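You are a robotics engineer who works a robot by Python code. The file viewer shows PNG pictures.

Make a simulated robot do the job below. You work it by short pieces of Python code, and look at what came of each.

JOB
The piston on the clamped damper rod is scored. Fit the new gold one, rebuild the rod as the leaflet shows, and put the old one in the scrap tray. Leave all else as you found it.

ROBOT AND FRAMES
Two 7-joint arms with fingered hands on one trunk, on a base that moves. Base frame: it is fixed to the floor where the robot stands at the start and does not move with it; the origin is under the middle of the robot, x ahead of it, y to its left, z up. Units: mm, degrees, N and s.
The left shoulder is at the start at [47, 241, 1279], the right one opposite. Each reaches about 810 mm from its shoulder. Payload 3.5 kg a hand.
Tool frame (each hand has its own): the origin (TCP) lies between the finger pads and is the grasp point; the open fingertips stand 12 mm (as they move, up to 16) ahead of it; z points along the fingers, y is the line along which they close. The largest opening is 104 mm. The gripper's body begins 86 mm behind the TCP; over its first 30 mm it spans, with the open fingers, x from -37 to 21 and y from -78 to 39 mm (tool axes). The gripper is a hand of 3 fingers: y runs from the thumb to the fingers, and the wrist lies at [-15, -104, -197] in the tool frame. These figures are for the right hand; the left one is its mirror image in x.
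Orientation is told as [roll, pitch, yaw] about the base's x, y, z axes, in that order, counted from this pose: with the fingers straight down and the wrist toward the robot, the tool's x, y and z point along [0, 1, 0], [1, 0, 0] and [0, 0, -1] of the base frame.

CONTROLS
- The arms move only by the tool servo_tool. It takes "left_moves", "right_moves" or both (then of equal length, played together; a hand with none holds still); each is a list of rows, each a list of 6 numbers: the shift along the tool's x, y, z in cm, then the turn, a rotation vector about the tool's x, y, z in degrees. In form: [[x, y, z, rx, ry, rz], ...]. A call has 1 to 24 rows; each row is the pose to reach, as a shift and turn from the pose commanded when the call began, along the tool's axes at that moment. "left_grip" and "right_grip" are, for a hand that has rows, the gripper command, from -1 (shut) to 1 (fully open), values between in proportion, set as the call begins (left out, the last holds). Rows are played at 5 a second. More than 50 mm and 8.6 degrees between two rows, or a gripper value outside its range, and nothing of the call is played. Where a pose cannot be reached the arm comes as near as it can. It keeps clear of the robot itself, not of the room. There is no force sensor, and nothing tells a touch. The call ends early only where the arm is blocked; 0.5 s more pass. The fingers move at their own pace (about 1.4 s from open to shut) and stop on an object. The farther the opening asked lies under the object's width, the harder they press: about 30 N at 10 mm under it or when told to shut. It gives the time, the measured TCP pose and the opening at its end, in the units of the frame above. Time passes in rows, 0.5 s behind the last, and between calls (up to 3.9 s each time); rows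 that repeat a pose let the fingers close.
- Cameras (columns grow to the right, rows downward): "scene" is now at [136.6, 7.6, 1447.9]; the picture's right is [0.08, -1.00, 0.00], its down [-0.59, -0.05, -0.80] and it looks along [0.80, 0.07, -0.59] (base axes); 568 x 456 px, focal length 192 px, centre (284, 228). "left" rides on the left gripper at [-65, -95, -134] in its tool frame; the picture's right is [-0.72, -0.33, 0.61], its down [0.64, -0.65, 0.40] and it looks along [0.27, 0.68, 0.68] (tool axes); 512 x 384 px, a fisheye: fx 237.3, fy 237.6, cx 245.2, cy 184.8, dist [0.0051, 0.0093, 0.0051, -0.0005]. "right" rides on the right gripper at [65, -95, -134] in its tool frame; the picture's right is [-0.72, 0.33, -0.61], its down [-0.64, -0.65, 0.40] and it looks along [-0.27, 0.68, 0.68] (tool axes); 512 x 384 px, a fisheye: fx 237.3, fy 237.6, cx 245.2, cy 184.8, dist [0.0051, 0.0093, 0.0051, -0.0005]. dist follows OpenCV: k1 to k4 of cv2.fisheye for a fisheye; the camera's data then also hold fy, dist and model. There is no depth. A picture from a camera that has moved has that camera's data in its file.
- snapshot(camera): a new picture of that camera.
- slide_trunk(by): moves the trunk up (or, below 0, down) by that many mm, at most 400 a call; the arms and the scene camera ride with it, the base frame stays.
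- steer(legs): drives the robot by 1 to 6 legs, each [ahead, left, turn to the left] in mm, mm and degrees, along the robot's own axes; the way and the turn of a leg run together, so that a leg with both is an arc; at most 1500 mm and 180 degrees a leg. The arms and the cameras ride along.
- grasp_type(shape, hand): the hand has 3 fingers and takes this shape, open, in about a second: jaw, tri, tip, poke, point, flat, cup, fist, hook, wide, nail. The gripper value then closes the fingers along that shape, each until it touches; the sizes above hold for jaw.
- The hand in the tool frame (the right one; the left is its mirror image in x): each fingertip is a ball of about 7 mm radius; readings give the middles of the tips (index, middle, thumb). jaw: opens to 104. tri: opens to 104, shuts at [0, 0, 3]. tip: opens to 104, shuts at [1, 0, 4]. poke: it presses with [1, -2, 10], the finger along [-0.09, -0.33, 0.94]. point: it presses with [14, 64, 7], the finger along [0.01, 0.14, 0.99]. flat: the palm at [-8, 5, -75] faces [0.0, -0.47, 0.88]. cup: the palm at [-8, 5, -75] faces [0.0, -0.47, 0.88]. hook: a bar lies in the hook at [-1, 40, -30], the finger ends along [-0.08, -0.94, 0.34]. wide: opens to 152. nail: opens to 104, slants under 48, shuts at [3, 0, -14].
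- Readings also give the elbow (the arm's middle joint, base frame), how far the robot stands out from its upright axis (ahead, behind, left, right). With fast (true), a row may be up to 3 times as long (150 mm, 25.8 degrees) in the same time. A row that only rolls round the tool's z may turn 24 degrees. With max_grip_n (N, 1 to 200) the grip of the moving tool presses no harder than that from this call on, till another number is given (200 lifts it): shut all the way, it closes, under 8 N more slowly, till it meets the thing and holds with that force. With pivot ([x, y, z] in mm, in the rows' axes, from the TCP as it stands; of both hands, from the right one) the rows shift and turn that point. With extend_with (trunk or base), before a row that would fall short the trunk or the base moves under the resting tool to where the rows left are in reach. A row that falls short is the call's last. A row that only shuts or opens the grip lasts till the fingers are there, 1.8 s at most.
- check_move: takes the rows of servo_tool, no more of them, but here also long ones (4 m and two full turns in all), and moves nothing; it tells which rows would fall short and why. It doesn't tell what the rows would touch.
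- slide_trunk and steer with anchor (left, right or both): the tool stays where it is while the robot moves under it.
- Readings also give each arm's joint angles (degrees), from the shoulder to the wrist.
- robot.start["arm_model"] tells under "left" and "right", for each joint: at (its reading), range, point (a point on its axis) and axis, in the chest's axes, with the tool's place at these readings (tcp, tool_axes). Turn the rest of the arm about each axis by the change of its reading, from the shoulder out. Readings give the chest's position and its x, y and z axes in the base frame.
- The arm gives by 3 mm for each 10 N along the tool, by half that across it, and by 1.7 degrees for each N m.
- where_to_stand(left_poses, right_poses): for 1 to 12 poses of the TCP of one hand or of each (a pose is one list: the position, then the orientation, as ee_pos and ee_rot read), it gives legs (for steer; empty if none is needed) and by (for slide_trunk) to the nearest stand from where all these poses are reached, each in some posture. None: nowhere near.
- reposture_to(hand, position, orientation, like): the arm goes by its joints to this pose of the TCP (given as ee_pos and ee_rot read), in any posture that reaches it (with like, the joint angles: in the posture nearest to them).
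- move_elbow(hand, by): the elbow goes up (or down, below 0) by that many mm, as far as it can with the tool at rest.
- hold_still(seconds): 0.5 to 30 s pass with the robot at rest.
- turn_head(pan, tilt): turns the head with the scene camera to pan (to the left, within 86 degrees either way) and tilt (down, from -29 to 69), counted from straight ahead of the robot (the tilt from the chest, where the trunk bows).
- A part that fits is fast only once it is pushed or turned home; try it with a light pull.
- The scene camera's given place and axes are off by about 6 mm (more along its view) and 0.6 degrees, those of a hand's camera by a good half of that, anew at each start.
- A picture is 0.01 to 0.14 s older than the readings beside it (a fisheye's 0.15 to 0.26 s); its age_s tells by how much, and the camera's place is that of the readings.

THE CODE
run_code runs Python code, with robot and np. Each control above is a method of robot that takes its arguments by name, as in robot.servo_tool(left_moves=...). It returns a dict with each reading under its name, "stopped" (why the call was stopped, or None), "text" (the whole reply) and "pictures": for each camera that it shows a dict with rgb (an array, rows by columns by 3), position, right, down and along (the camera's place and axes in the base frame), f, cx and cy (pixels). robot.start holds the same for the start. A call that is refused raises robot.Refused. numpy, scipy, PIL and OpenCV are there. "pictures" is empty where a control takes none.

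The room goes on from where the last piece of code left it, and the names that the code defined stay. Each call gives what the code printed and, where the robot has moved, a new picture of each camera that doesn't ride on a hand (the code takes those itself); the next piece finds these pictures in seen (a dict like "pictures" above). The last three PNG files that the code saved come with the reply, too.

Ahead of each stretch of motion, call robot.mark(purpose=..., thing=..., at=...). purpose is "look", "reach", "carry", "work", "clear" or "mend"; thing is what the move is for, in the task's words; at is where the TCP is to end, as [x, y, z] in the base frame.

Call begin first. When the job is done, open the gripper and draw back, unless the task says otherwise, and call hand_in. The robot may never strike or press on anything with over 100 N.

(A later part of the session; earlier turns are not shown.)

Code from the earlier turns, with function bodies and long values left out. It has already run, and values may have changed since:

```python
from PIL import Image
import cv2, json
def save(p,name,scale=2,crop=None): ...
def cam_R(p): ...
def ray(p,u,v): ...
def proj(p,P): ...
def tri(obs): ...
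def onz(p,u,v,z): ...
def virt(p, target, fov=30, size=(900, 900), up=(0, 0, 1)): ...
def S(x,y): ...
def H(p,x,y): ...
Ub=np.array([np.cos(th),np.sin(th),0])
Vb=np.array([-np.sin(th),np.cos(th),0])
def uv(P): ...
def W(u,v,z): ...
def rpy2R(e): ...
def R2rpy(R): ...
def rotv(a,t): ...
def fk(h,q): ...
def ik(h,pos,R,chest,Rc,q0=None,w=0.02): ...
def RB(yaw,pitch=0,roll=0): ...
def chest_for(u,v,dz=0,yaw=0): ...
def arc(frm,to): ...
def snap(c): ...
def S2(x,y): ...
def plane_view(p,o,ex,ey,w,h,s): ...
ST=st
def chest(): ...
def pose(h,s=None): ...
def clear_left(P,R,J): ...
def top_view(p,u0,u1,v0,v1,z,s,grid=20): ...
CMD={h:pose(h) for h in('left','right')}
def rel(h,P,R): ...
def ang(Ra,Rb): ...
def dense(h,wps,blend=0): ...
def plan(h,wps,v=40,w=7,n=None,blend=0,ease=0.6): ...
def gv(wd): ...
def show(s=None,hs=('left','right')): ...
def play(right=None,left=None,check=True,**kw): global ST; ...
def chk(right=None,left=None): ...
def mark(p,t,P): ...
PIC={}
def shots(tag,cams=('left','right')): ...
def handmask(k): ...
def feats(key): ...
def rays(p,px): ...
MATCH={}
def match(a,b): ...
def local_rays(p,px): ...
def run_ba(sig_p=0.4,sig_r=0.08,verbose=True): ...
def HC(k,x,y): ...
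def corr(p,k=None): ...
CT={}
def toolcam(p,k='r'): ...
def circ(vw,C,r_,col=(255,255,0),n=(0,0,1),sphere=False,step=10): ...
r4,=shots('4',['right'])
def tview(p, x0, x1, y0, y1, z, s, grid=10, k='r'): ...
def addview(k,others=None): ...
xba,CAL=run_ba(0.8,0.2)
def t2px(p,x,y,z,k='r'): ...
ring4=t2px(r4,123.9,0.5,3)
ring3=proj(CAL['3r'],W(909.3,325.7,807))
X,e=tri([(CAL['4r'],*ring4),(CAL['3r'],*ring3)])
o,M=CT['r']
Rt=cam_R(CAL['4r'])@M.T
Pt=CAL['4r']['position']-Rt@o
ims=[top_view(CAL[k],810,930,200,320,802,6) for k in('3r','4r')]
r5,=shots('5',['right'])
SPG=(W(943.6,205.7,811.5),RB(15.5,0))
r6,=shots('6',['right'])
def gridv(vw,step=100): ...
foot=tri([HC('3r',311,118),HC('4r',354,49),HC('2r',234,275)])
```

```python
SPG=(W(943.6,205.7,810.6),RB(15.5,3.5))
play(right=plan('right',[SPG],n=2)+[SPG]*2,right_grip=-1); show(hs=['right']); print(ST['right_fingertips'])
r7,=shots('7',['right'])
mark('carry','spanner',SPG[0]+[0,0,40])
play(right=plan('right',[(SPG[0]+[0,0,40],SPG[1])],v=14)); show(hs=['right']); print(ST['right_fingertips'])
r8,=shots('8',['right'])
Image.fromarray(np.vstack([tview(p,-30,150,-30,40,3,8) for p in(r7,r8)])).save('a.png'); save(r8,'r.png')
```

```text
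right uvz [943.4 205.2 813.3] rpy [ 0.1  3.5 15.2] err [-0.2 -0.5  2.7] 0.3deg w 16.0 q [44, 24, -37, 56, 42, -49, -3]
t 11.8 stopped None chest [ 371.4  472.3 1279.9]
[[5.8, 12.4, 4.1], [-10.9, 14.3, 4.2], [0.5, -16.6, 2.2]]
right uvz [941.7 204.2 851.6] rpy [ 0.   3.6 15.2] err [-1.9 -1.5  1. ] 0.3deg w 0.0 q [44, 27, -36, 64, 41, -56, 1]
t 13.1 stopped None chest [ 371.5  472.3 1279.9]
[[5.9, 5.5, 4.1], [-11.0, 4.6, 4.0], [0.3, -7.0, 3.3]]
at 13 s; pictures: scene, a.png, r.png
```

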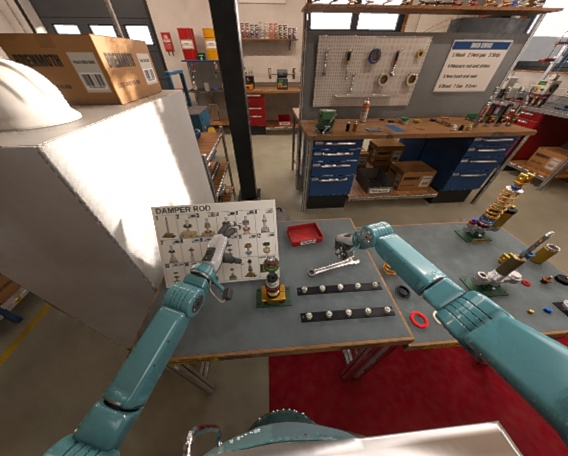

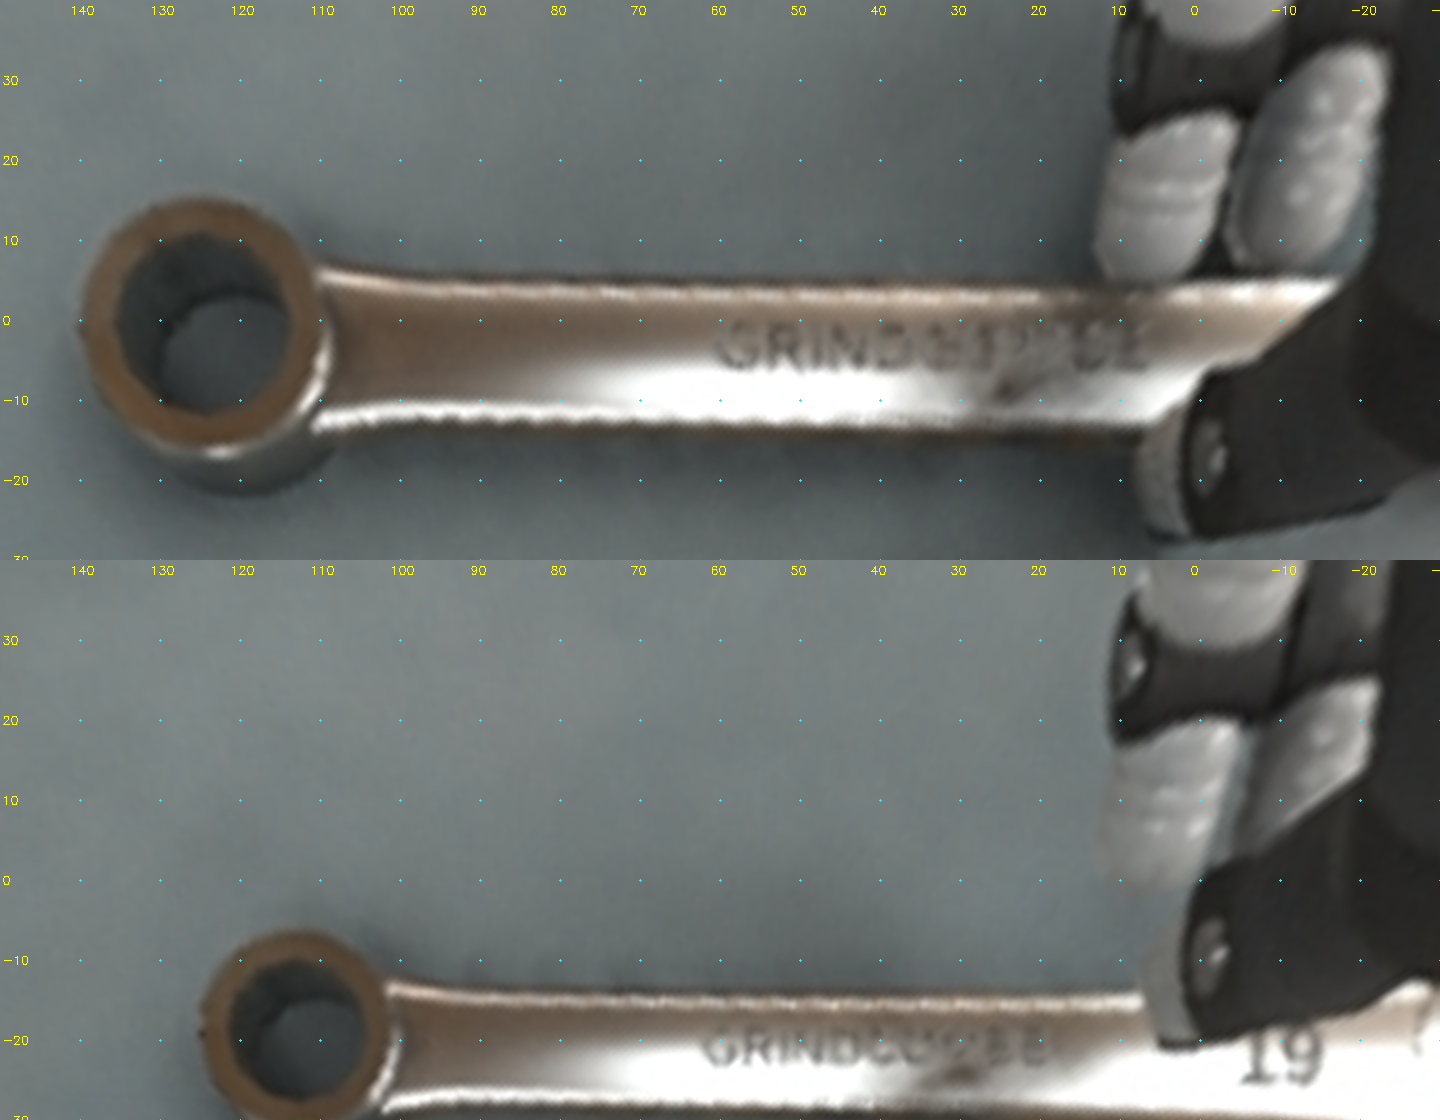

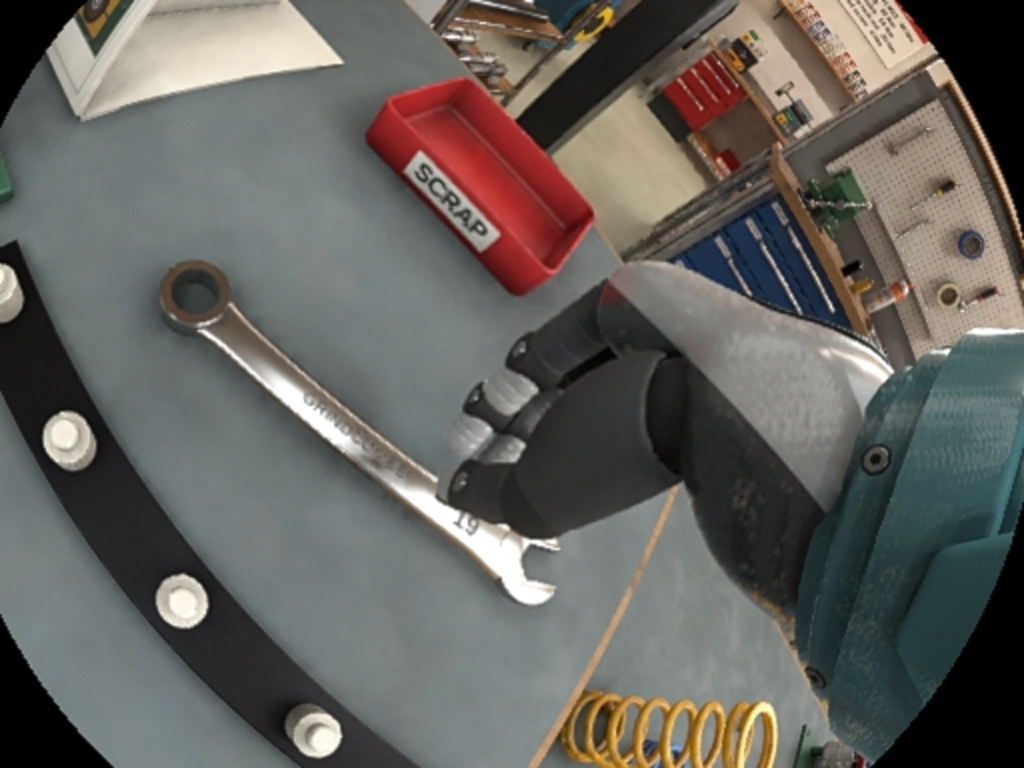

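```python
for k in('6r','7r','8r'): addview(k,['3r','2r','1r','4r','6r','7r','3l'])
xba,CAL=run_ba(0.7,0.2)
for k in('3r','4r','6r','7r','8r'):
    o,M=CT['r']; Rt=cam_R(CAL[k])@M.T; Pt=CAL[k]['position']-Rt@o; print(k,'tool from BA',uv(Pt),R2rpy(Rt)+[0,0,30.2],'read',uv(pose('right',PIC[k]['st'])[0]))
for a,b in (('8r','4r'),('8r','6r'),('4r','3r'),('6r','3r')):
    for m in MATCH[a,b]:
        X,e=tri([(CAL[a],*m[:2]),(CAL[b],*m[2:])]); X=uv(X)
        if 640<X[0]<1000 and 60<X[1]<480 and 780<X[2]<830 and max(e)<0.5: print(a,b,X,e)
Image.fromarray(np.vstack([np.hstack([top_view(CAL[k],810,960,190,350,z,3) for k in('2r','3r','6r')]) for z in(798,804)])).save('a.png')
```

```text
6r [('3r', 288), ('2r', 55), ('1r', 68), ('4r', 213), ('3l', 20)]
7r [('3r', 279), ('2r', 59), ('1r', 50), ('4r', 261), ('6r', 310), ('3l', 14)]
8r [('3r', 378), ('2r', 74), ('1r', 64), ('4r', 326), ('6r', 285), ('7r', 254), ('3l', 23)]
cost 4180.871638631946 7405 median 0.43228748818268775
L [1.98, 1.34, 4.98, 0.01, -0.04, -0.12] [1.51, 0.94, 0.98, 0.15, 0.14, 0.14]
R [0.95, -0.41, -0.08, -0.2, 0.24, -0.05] [1.0, 1.51, 1.08, 0.12, 0.13, 0.13]
S [-1.5, 0.35, -8.25, 0.06, -0.42, -0.37] [1.61, 1.44, 1.42, 0.16, 0.18, 0.17]
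base [0.11, -1.29, 0.13, 0.05, -0.07, 0.08] [1.87, 2.14, 0.75, 0.07, 0.07, 0.1]
3l [0.61, -0.06, -0.07, -0.02, -0.01, 0.09]
3r [1.17, 0.46, 0.22, -0.04, -0.01, -0.56]
1r [0.13, -0.27, -0.21, -0.02, -0.15, 0.03]
1l [-0.41, 0.3, 0.5, -0.09, -0.07, -0.11]
2r [-0.67, 0.15, 0.47, -0.09, -0.07, 0.06]
2l [-0.14, -0.71, -0.62, 0.05, 0.08, 0.11]
1s [0.29, -0.06, -0.23, 0.03, -0.0, -0.02]
2s [-0.25, 0.32, 0.36, -0.03, 0.01, 0.11]
4r [-0.55, 0.27, 2.68, 0.13, 0.24, 0.12]
5r [0.0, 0.0, -0.0, -0.0, 0.0, 0.0]
6r [0.3, 0.49, -0.76, -0.1, 0.25, 0.07]
7r [-0.18, -0.31, -0.78, 0.02, -0.15, 0.15]
8r [-0.3, -0.57, -1.57, 0.0, -0.07, 0.06]
3r tool from BA [938.2 208.1 890.1] [ 0.2  0.1 14.2] read [936.3 206.6 888.8]
4r tool from BA [941.  204.6 814.7] [-0.1 -1.7 15.6] read [940.  204.8 813.5]
6r tool from BA [943.6 205.5 810. ] [-0.1  0.2 15.6] read [942.8 204.6 812.7]
7r tool from BA [944.  206.  811.4] [ 0.   3.5 15.5] read [943.4 205.2 813.3]
8r tool from BA [943.  204.6 848.3] [-0.   3.5 15.4] read [941.7 204.2 851.6]
8r 4r [842.4 167.1 802.7] [0.2, 0.2]
8r 4r [903.4 306.5 812.4] [0.2, 0.2]
8r 4r [915.5 312.3 811.9] [0.4, 0.4]
8r 4r [850.7 383.8 799.5] [0.2, 0.2]
8r 4r [911.7 459.5 804.8] [0.3, 0.3]
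8r 4r [901.9 463.4 808.6] [0.2, 0.2]
8r 4r [834.3 231.1 818.3] [0.3, 0.3]
8r 6r [842.6 166.1 802.5] [0.4, 0.4]
8r 6r [909.6 326.5 805.9] [0.3, 0.3]
8r 6r [902.6 305.4 815. ] [0.3, 0.3]
8r 6r [907.2 308.4 812.7] [0.2, 0.2]
8r 6r [899.2 451.8 800.7] [0.2, 0.2]
8r 6r [900.4 456.8 802.1] [0.1, 0.1]
8r 6r [905.9 474.5 790.2] [0.1, 0.1]
8r 6r [901.6 447.  807. ] [0.1, 0.1]
8r 6r [901.4 309.6 812.4] [0.2, 0.2]
8r 6r [909.7 326.9 805.6] [0.2, 0.2]
8r 6r [904.8 309.3 811. ] [0.2, 0.2]
8r 6r [903.1 466.3 809.8] [0.1, 0.1]
8r 6r [902.2 449.8 801.1] [0.2, 0.2]
8r 6r [910.7 332.5 803.9] [0.4, 0.4]
8r 6r [834.6 292.5 826.7] [0.4, 0.4]
8r 6r [902.  463.1 808.7] [0.1, 0.1]
4r 3r [837.7 173.2 813.8] [0.2, 0.2]
4r 3r [906.3 309.9 806.3] [0.1, 0.1]
4r 3r [920.9 316.2 804. ] [0.2, 0.2]
4r 3r [850.5 387.4 800. ] [0.2, 0.2]
4r 3r [901.2 461.4 809.8] [0.2, 0.2]
4r 3r [904.6 463.4 811.9] [0.3, 0.2]
4r 3r [915.  348.5 804.9] [0.4, 0.4]
4r 3r [857.  250.2 800.7] [0.4, 0.4]
4r 3r [835.2 229.3 790.4] [0.3, 0.3]
6r 3r [920.8 316.2 804.2] [0.2, 0.2]
6r 3r [922.2 314.2 804.3] [0.1, 0.1]
6r 3r [832.6 294.  817.8] [0.4, 0.4]
6r 3r [898.8 451.4 801.1] [0.2, 0.2]
6r 3r [899.2 452.7 805. ] [0.2, 0.2]
6r 3r [901.2 461.3 810. ] [0.2, 0.2]
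6r 3r [902.4 451.4 800.2] [0.4, 0.4]
6r 3r [902.8 464.8 810.9] [0.2, 0.2]
at 13 s; pictures: a.png
```

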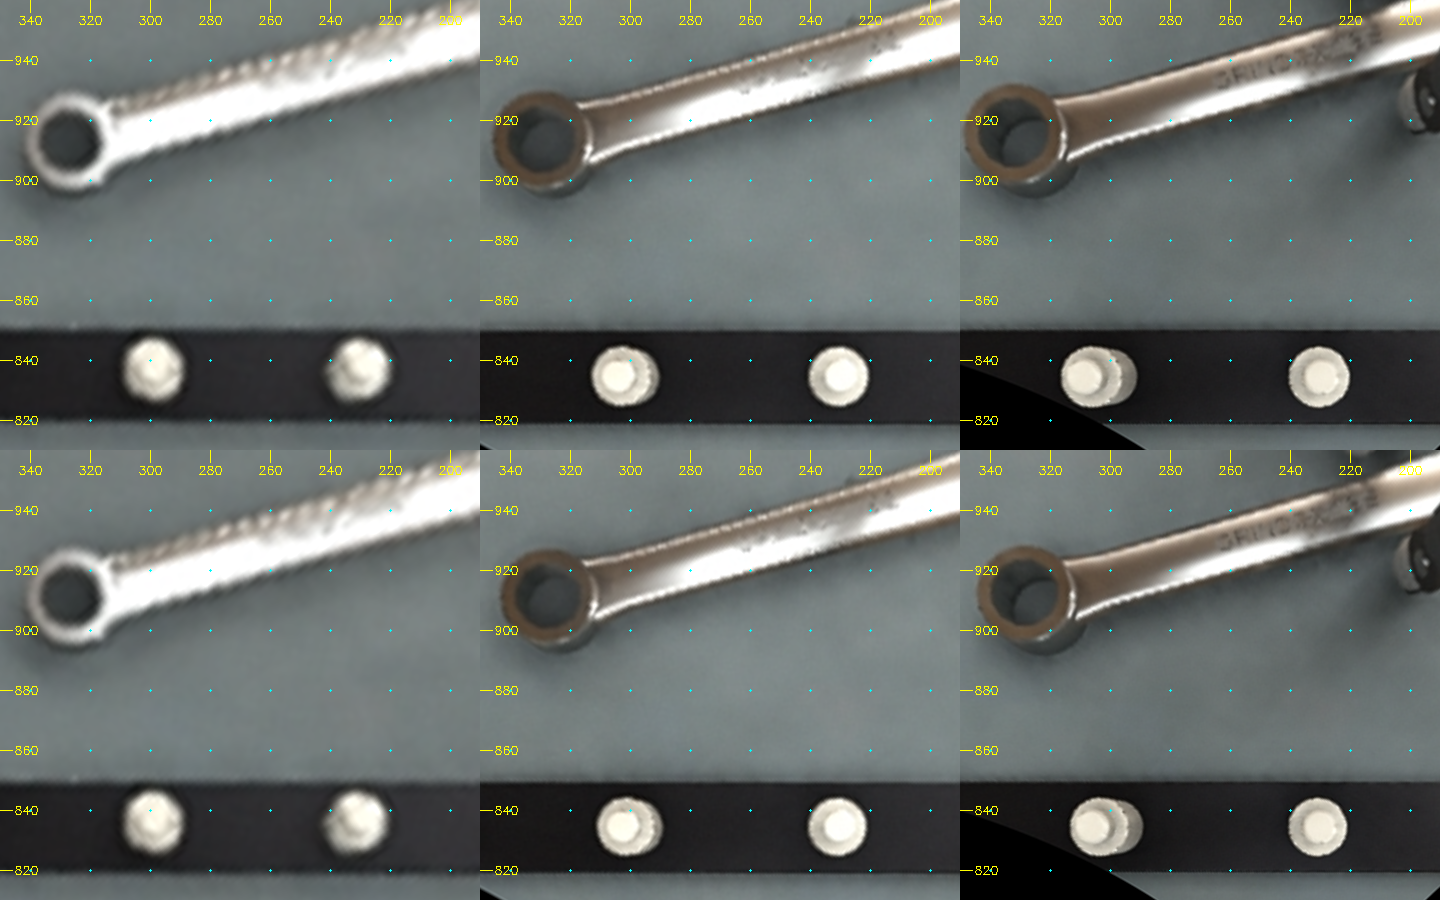

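```python
def shots(tag,cams=('left','right'),settle=3):
    for _ in range(settle): robot.snapshot(camera=cams[0])
    for c_ in cams:
        p=snap(c_); p['st']=ST; p['cam']=c_[0]; p['cmd']=dict(CMD); PIC[tag+c_[0]]=p
    return [PIC[tag+c_[0]] for c_ in cams]
ring=W(909.8,326,806.5); dsp=-np.sin(np.radians(15.5))*(-1)*Ub-np.cos(np.radians(15.5))*Vb
G=ring+dsp*110; print(uv(G))
mark('mend','spanner',[G[0],G[1],812])
ST=robot.grasp_type(shape='nail',hand='right'); print(ST['right_fingertips'],ST['right_gripper_width'])
T=(np.array([G[0],G[1],828]),RB(15.5,0))
play(right=plan('right',[T],n=5),right_grip=gv(28)); show(hs=['right']); print(ST['right_fingertips'])
r9,=shots('9',['right']); save(r9,'r.png')
tc=toolcam(r9); vw=virt(tc,[0,0,0],35,(900,900),up=(0,1,0))
for t in ST['right_fingertips']: circ(vw,t,7,sphere=True)
save(vw,'a.png',1)
```

```text
[939.2 220.  806.5]
[[1.1, 56.8, 3.2], [-9.3, -3.8, -46.2], [0.1, -54.4, 3.2]] 97.7
right uvz [940.1 218.9 828.5] rpy [-0.2  0.1 15.2] err [ 0.9 -1.1  0.5] 0.4deg w 36.7 q [40, 26, -36, 65, 38, -49, 2]
t 15.7 stopped None chest [ 371.4  472.1 1279.9]
[[2.1, 22.7, -13.8], [-9.2, -4.1, -47.4], [1.5, -27.0, -15.0]]
at 16 s; pictures: scene, r.png, a.png
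```

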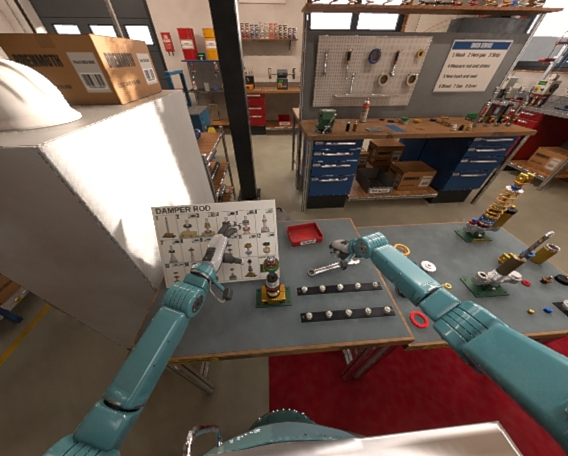

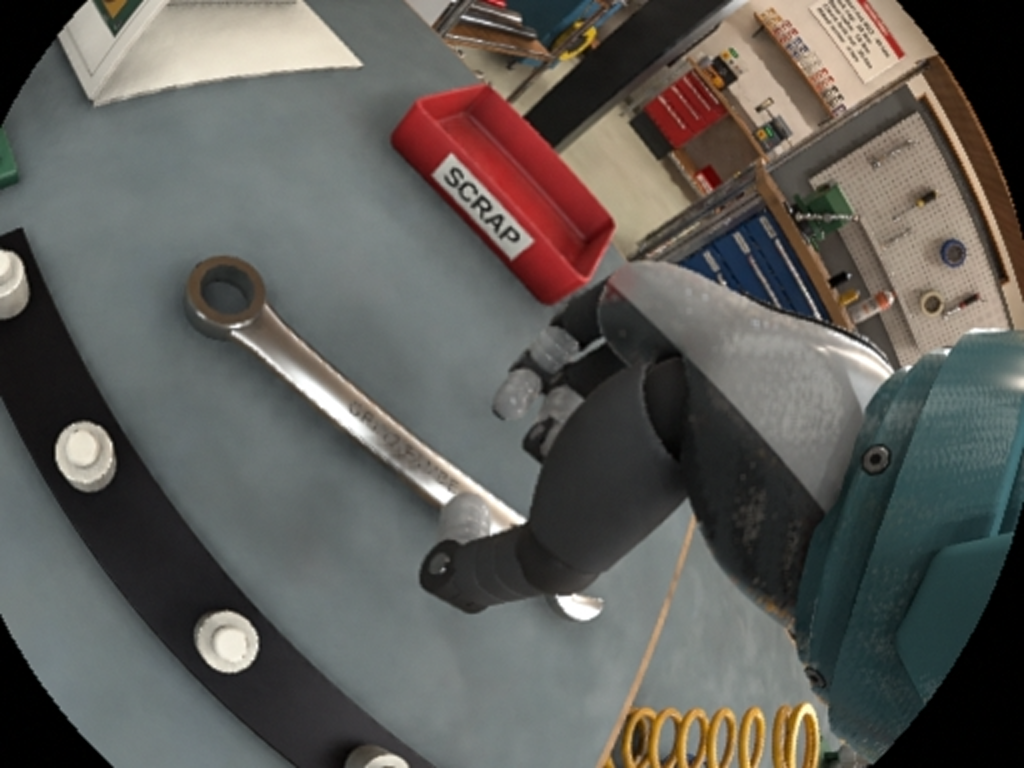

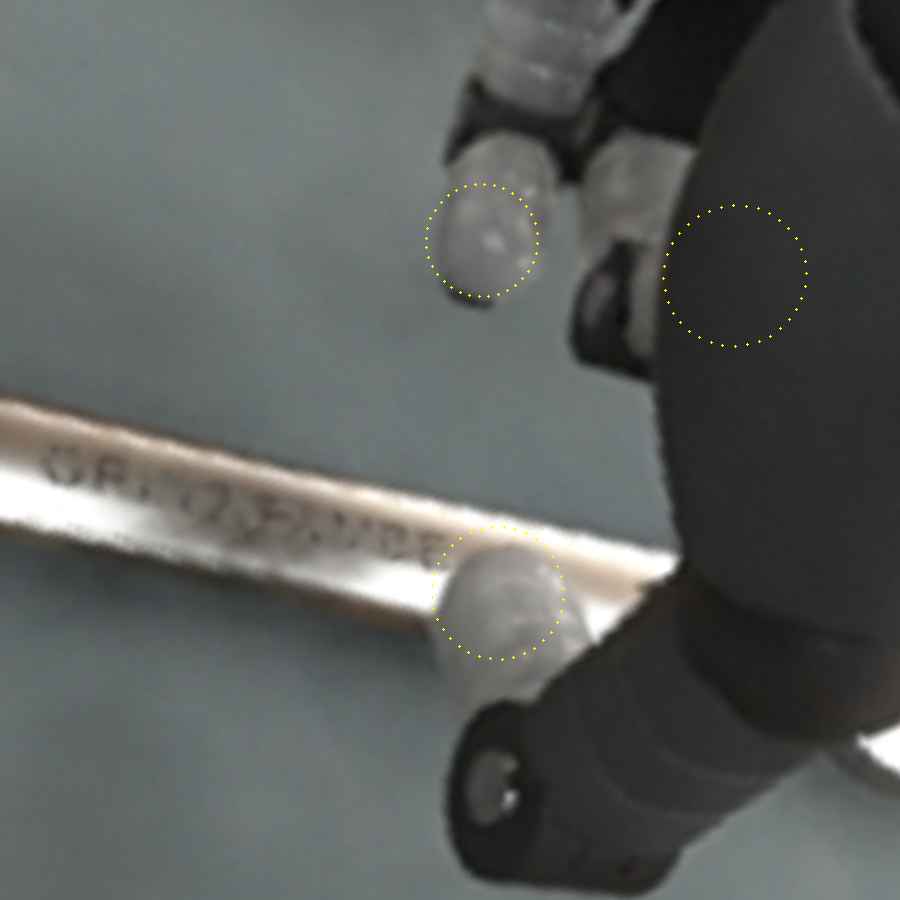

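```python
Rn=RB(15.5,0)
T=(np.array([G[0],G[1],792.5])-Rn@np.array([2,-1,0]),Rn)
play(right=plan('right',[T],n=5)); show(hs=['right']); print(ST['right_fingertips'])
r10,=shots('10',['right']); save(r10,'r.png')
Image.fromarray(tview(r10,-30,130,-40,40,-14,8)).save('a.png')
```

```text
right uvz [940.1 215.9 793.3] rpy [-0.2  0.  15.2] err [-0.6 -2.5  0.8] 0.4deg w 28.8 q [40, 23, -36, 56, 39, -43, -2]
t 17.3 stopped None chest [ 371.4  472.2 1279.9]
[[1.8, 21.3, -14.7], [-9.2, -4.1, -47.4], [1.8, -22.3, -14.6]]
at 17 s; pictures: scene, r.png, a.png
```

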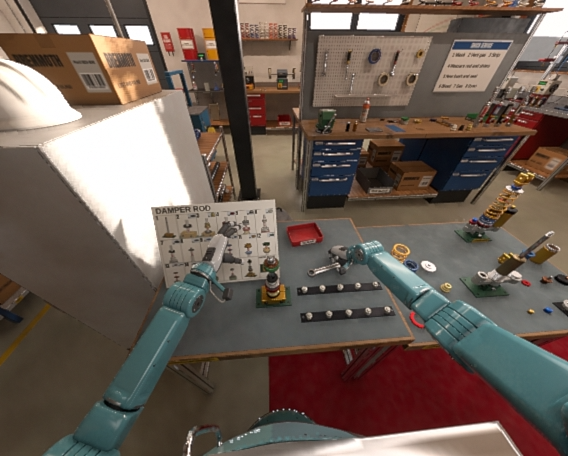

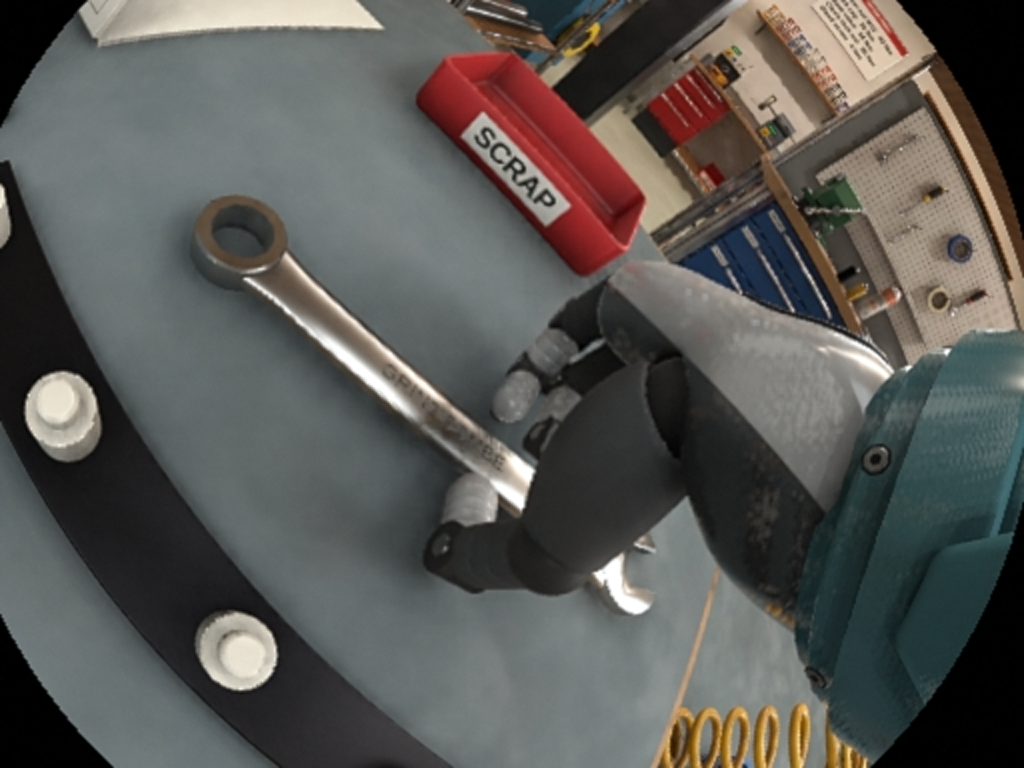

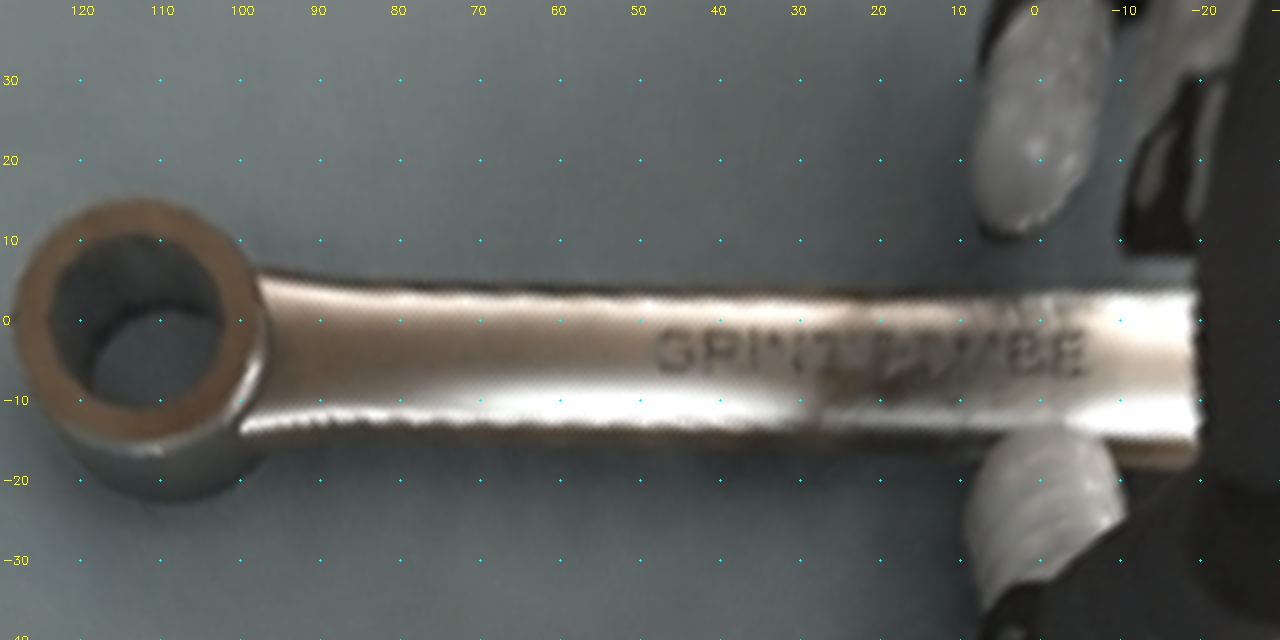

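```python
T=(T[0]+Rn@np.array([0,-2.0,2.5]),Rn)
play(right=plan('right',[T],n=2)); show(hs=['right']); print(ST['right_fingertips'])
play(right=[T],right_grip=-1,max_grip_n=8); show(hs=['right']); print(ST['right_fingertips'])
r11,=shots('11',['right']); save(r11,'r.png')
Image.fromarray(tview(r11,-30,130,-40,40,-14,8)).save('a.png')
```

```text
right uvz [940.3 218.2 792.2] rpy [-0.3 -0.1 15.2] err [1.5 0.4 2.2] 0.4deg w 28.7 q [40, 23, -36, 56, 39, -42, -2]
t 17.9 stopped None chest [ 371.2  472.3 1280. ]
[[1.8, 21.3, -14.7], [-9.2, -4.1, -47.4], [1.8, -22.3, -14.6]]
right uvz [939.2 216.8 793.2] rpy [-0.3  0.  15.2] err [ 0.5 -1.   3.2] 0.4deg w 19.0 q [40, 23, -36, 56, 39, -42, -2]
t 19.0 stopped None chest [ 371.3  472.3 1279.9]
[[2.5, 14.2, -14.3], [-8.5, -3.3, -48.8], [2.8, -17.6, -15.9]]
at 19 s; pictures: scene, r.png, a.png
```

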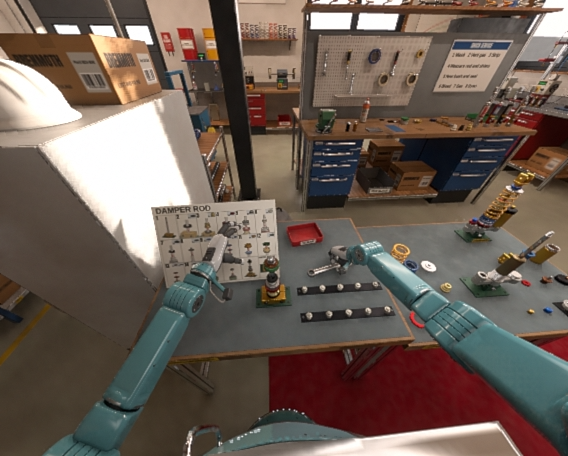

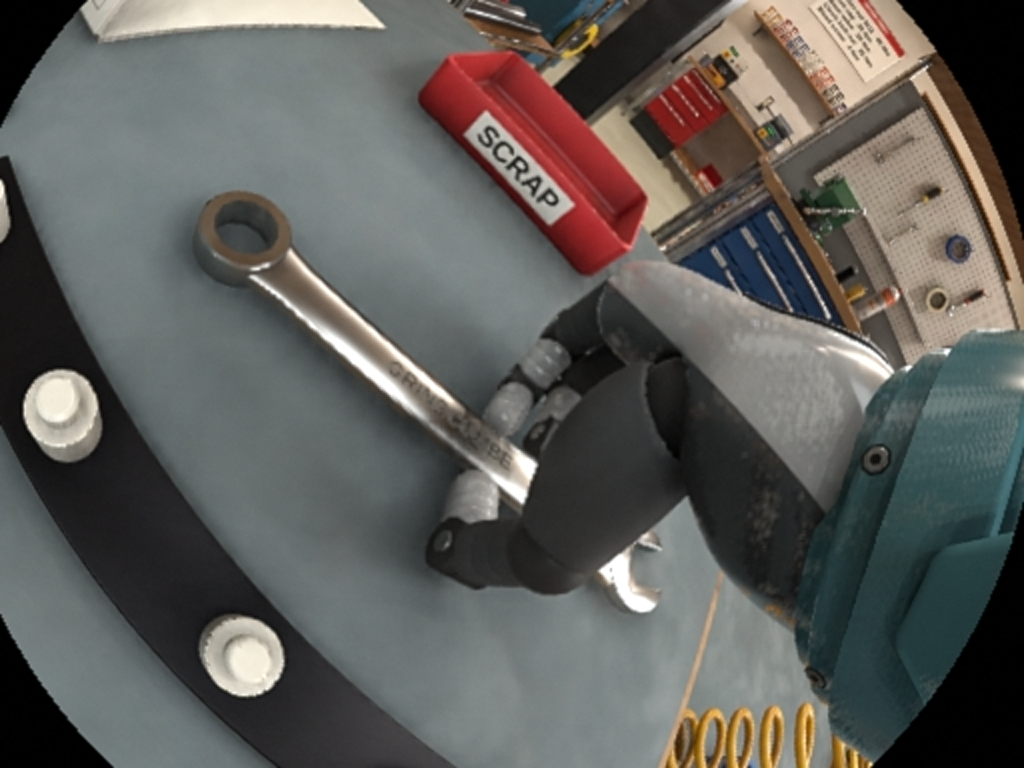

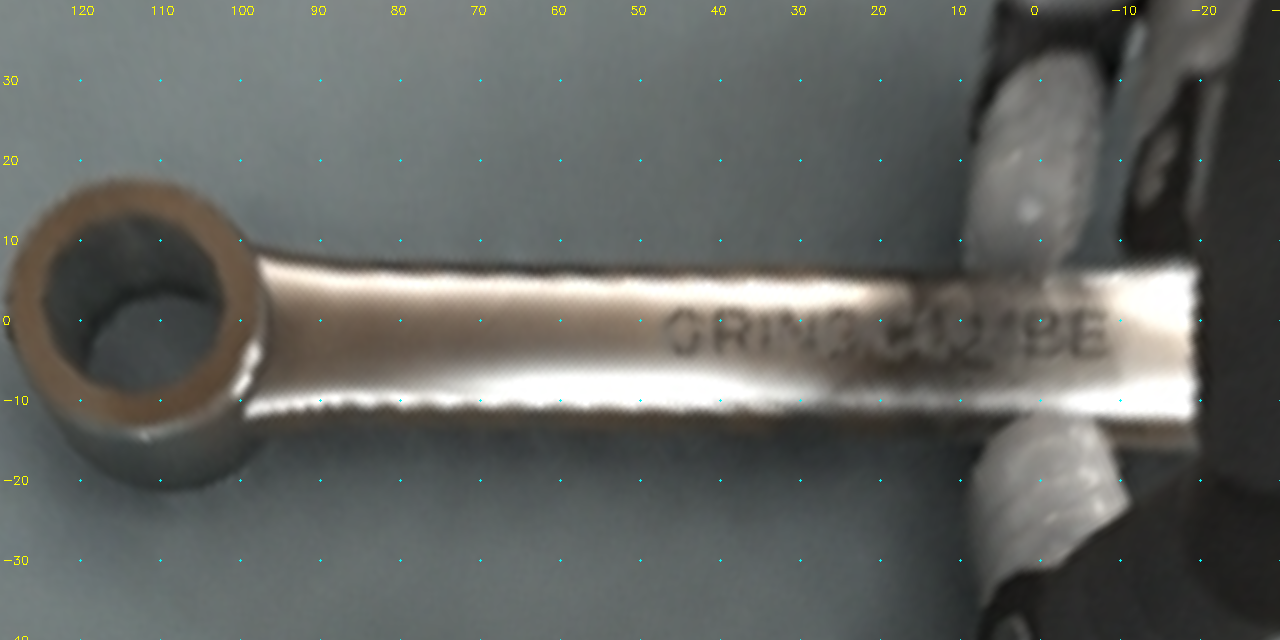

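```python
SPN=T
mark('carry','spanner',T[0]+[0,0,32])
play(right=plan('right',[(T[0]+[0,0,32],Rn)],n=4,ease=0)); show(hs=['right']); print(ST['right_fingertips'])
r12,=shots('12',['right']); save(r12,'r.png')
Image.fromarray(tview(r12,-30,140,-40,40,-14,8)).save('a.png')
```

```text
right uvz [938.5 216.9 821.6] rpy [-0.2  0.3 15.3] err [-0.3 -0.9 -0.4] 0.4deg w 13.1 q [40, 26, -36, 64, 38, -48, 1]
t 20.2 stopped None chest [ 371.6  472.1 1279.9]
[[2.4, 12.3, -13.1], [-9.5, -2.7, -55.4], [3.5, -15.5, -14.3]]
at 20 s; pictures: scene, r.png, a.png
```

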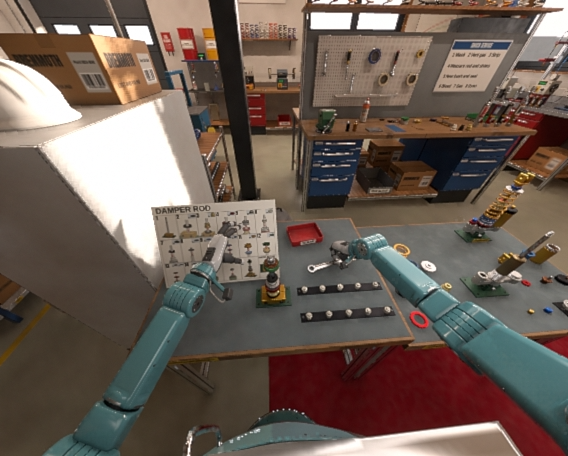

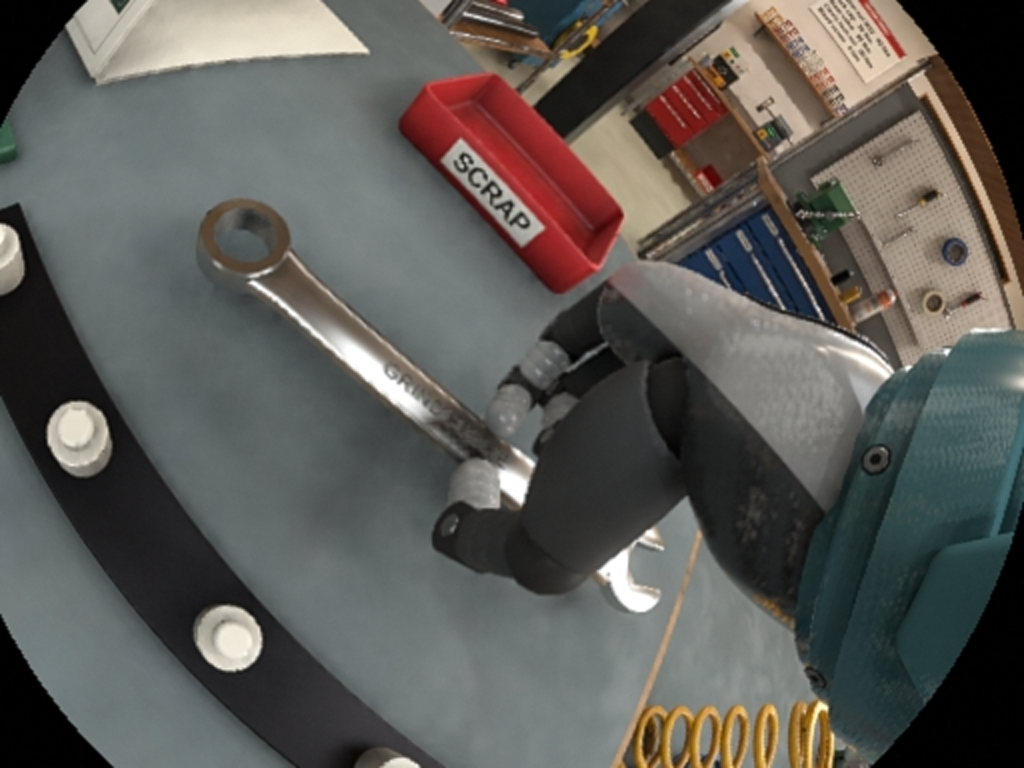

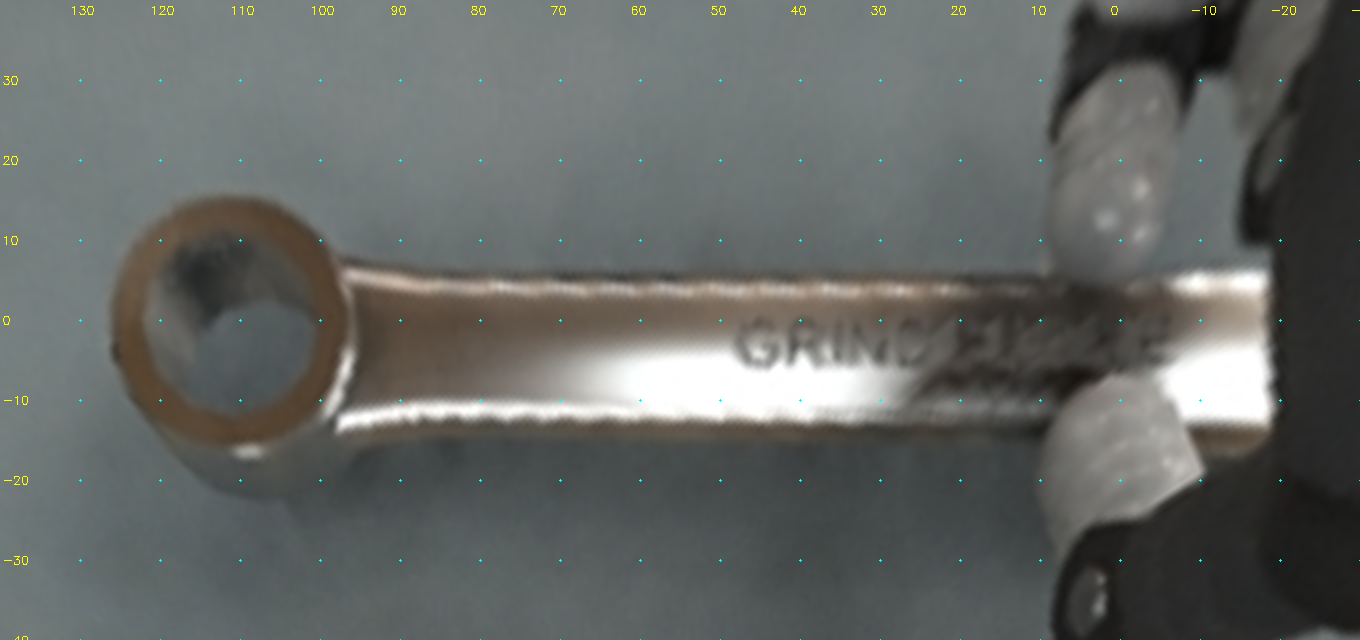

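```python
from scipy.ndimage import map_coordinates, gaussian_filter1d
def samp(p,P,img=None):
    im=p['rgb'].astype(np.float32) if img is None else img; px=proj(p,P)
    if im.ndim==2: return map_coordinates(im,[px[...,1],px[...,0]],order=3,mode='nearest')
    return np.stack([map_coordinates(im[...,c],[px[...,1],px[...,0]],order=3,mode='nearest') for c in range(3)],-1)
def hole_profile(p,c,z):
    tc=toolcam(p); a=np.radians(np.arange(0,360,3)); rr=np.arange(8,13.5,0.1)
    P=np.stack([c[0]+rr[None]*np.cos(a)[:,None],c[1]+rr[None]*np.sin(a)[:,None],np.full((len(a),len(rr)),z)],-1)
    I=samp(tc,P); return a,rr,I
out=[]
for k,c_,z in(('4r',(123.9,.5),3),('6r',(125.7,1.2),3),('7r',(124.5,-.2),3),('10r',(112.8,0),-14),('11r',(113.3,1.9),-14)):
    a,rr,I=hole_profile(PIC[k],c_,z); F=I[...,0]*1.0-0.5*I[...,2]
    g=gaussian_filter1d(F,2,axis=1,order=1); w=np.maximum(g,0)**4; rad=(w*rr).sum(1)/w.sum(1)
    cs=[(n,round(2*abs((rad*np.exp(-1j*n*a)).mean()),2),round(-np.degrees(np.angle((rad*np.exp(-1j*n*a)).mean()))/n,1)) for n in(1,6,12)]
    print(k,round(rad.mean(),2),cs); out.append(cv2.resize(np.clip((I.transpose(1,0,2)-40)*3,0,255).astype(np.uint8),(1200,150)))
Image.fromarray(np.vstack(out)).save('a.png')
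X,e=tri([HC('2l',984,257),HC('2r',7,307),HC('1r',391,85),HC('1l',592,64),HC('3l',858,241)]); print(uv(X),e)
Image.fromarray(np.hstack([gridv(virt(CAL[k],W(818,472,1008),fov,(450,600)),50) for k,fov in(('2l',10),('2r',10),('3l',24))])).save('l.png')
```

```text
4r 10.46 [(1, np.float64(0.14), np.float64(171.5)), (6, np.float64(0.01), np.float64(-24.7)), (12, np.float64(0.09), np.float64(-1.0))]
6r 10.94 [(1, np.float64(0.13), np.float64(65.6)), (6, np.float64(0.03), np.float64(-8.6)), (12, np.float64(0.11), np.float64(-0.5))]
7r 11.02 [(1, np.float64(0.35), np.float64(-55.9)), (6, np.float64(0.01), np.float64(-0.8)), (12, np.float64(0.12), np.float64(-0.8))]
10r 10.96 [(1, np.float64(0.19), np.float64(-35.4)), (6, np.float64(0.02), np.float64(-8.7)), (12, np.float64(0.12), np.float64(-0.5))]
11r 11.24 [(1, np.float64(0.22), np.float64(82.0)), (6, np.float64(0.01), np.float64(-27.4)), (12, np.float64(0.12), np.float64(-0.4))]
[ 820.7  475.7 1020.8] [0.8, 3.0, 1.7, 2.4, 4.2]
at 20 s; pictures: a.png, l.png
```

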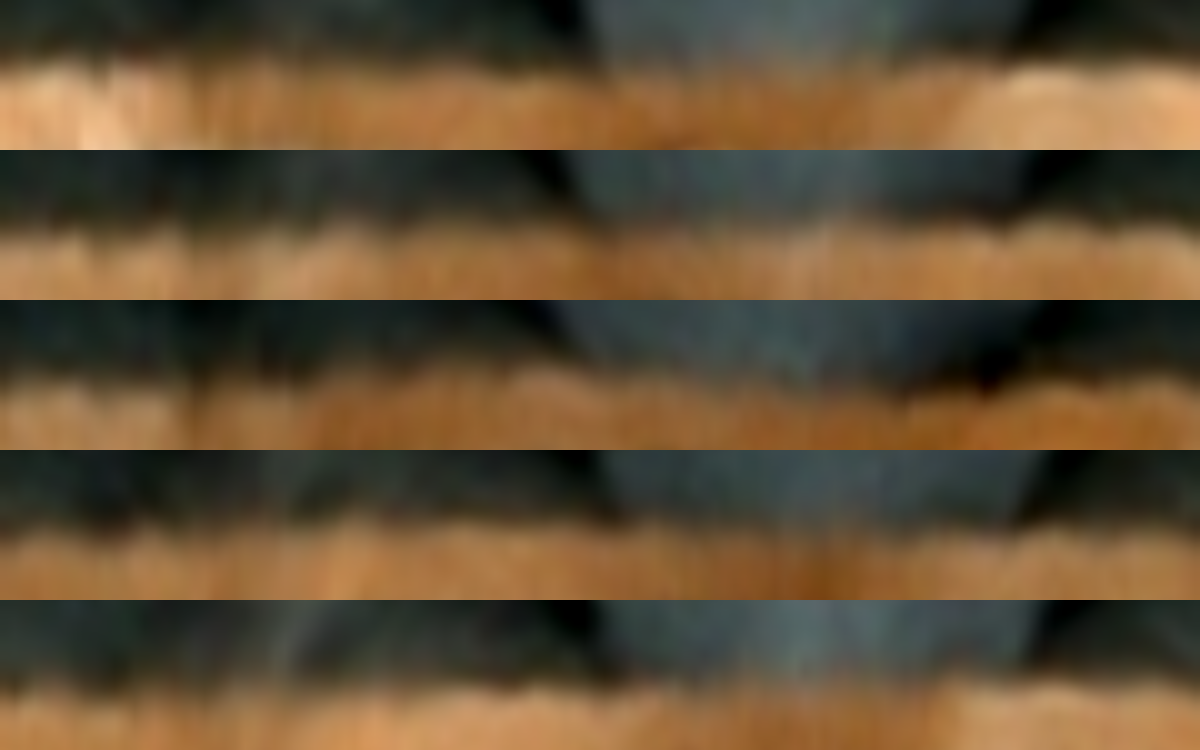

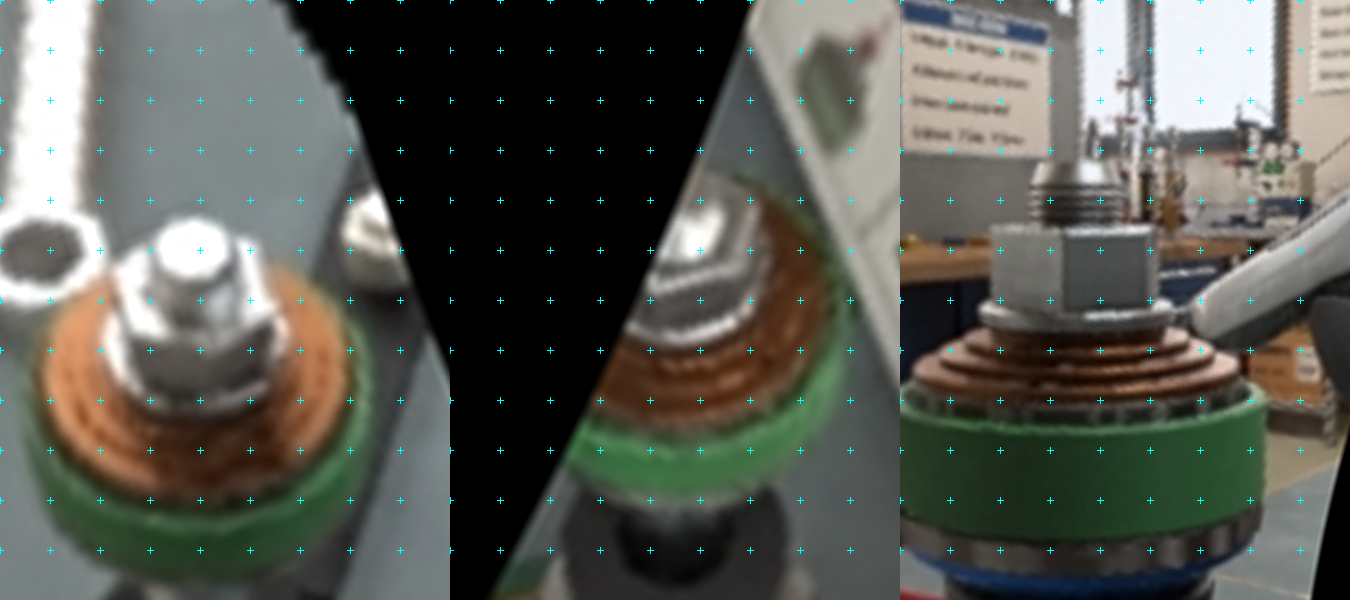

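```python
vs={k:virt(CAL[k],W(818,472,1008),fov,(450,600)) for k,fov in(('2l',10),('2r',10),('3l',24))}
TIP,e=tri([(vs['2l'],193,246),(vs['2r'],248,240),(vs['3l'],177,161)]); print('tip',uv(TIP),e)
up=(CMD['right'][0]+[0,0,6],Rn)
play(right=plan('right',[up],n=2),right_grip=-1,max_grip_n=22); show(hs=['right']); print(ST['right_fingertips'])
r13,=shots('13',['right'])
Image.fromarray(tview(r13,-130,140,-40,40,-14,5)).save('a.png')
```

```text
tip [ 821.7  474.1 1022.9] [1.6, 3.0, 3.2]
right uvz [938.8 217.2 827.6] rpy [-0.1  0.3 15.2] err [-0.  -0.6 -0.4] 0.4deg w 13.1 q [40, 26, -36, 65, 38, -49, 2]
t 21.0 stopped None chest [ 371.7  472.1 1279.9]
[[2.4, 12.3, -13.1], [-8.9, -4.2, -51.9], [3.5, -15.5, -14.3]]
at 21 s; pictures: scene, a.png
```

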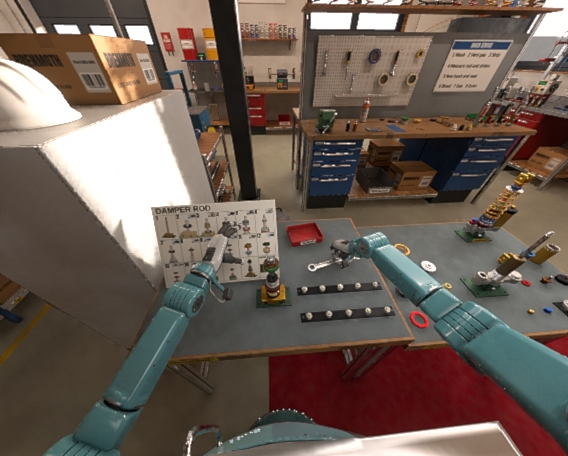

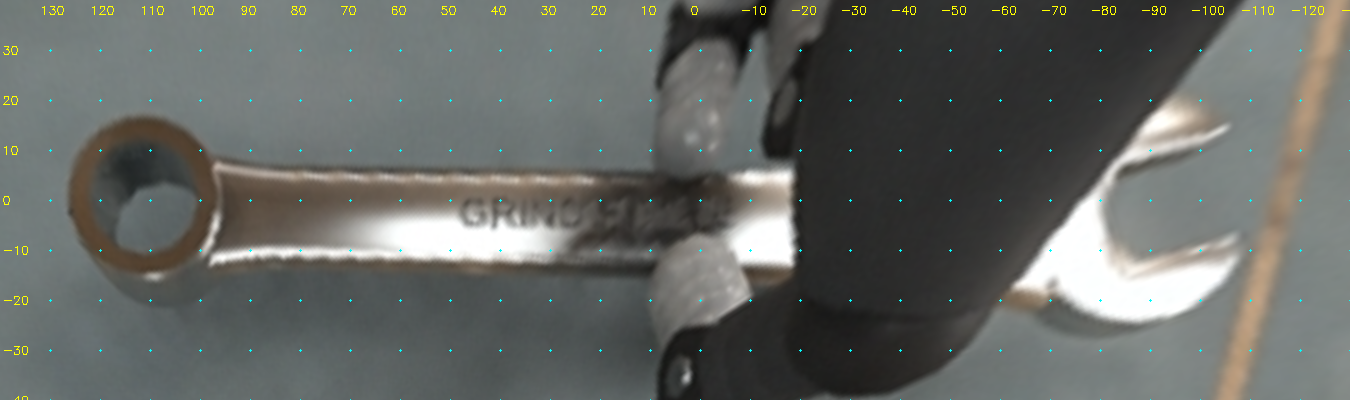

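```python
RING=np.array([111.2,1.5,-14.])
AX=W(821.7,474.1,0)
def ringpose(yaw,ztop,ax=None,roll=0,pitch=0):
    R=RB(yaw,pitch,roll); ax=AX if ax is None else ax
    return (np.array([ax[0],ax[1],ztop])-R@RING,R)
T=ringpose(1.5,1047)
mark('carry','spanner to the nut',T[0])
pr=plan('right',[(W(885,270,1025),RB(7)),T],v=36,blend=45); print(len(pr)); 
play(right=pr); show(); print(ST['right_fingertips'])
l14,r14=shots('14')
save(r14,'r.png'); save(virt(corr(l14),W(821.7,474.1,1020),36,(1000,1000)),'l.png',1)
Image.fromarray(tview(r14,60,160,-50,30,-14,12)).save('a.png')
```

```text
12
left uvz [906.7 573.9 996.6] rpy [-31.7 -48.8   3. ] err [-1.3 -1.1 -1.4] 0.4deg w 103.7 q [11, 15, -20, 101, 12, -12, 25]
right uvz [ 823.   361.7 1033.3] rpy [-0.1  0.2  1.5] err [-0.1 -1.2  0.3] 0.2deg w 12.6 q [45, 19, -41, 118, 18, -106, 46]
t 23.9 stopped None chest [ 371.5  472.  1280.1]
[[2.4, 12.3, -13.1], [-8.9, -4.2, -51.9], [1.7, -16.9, -14.4]]
at 24 s; pictures: scene, r.png, l.png, a.png
```

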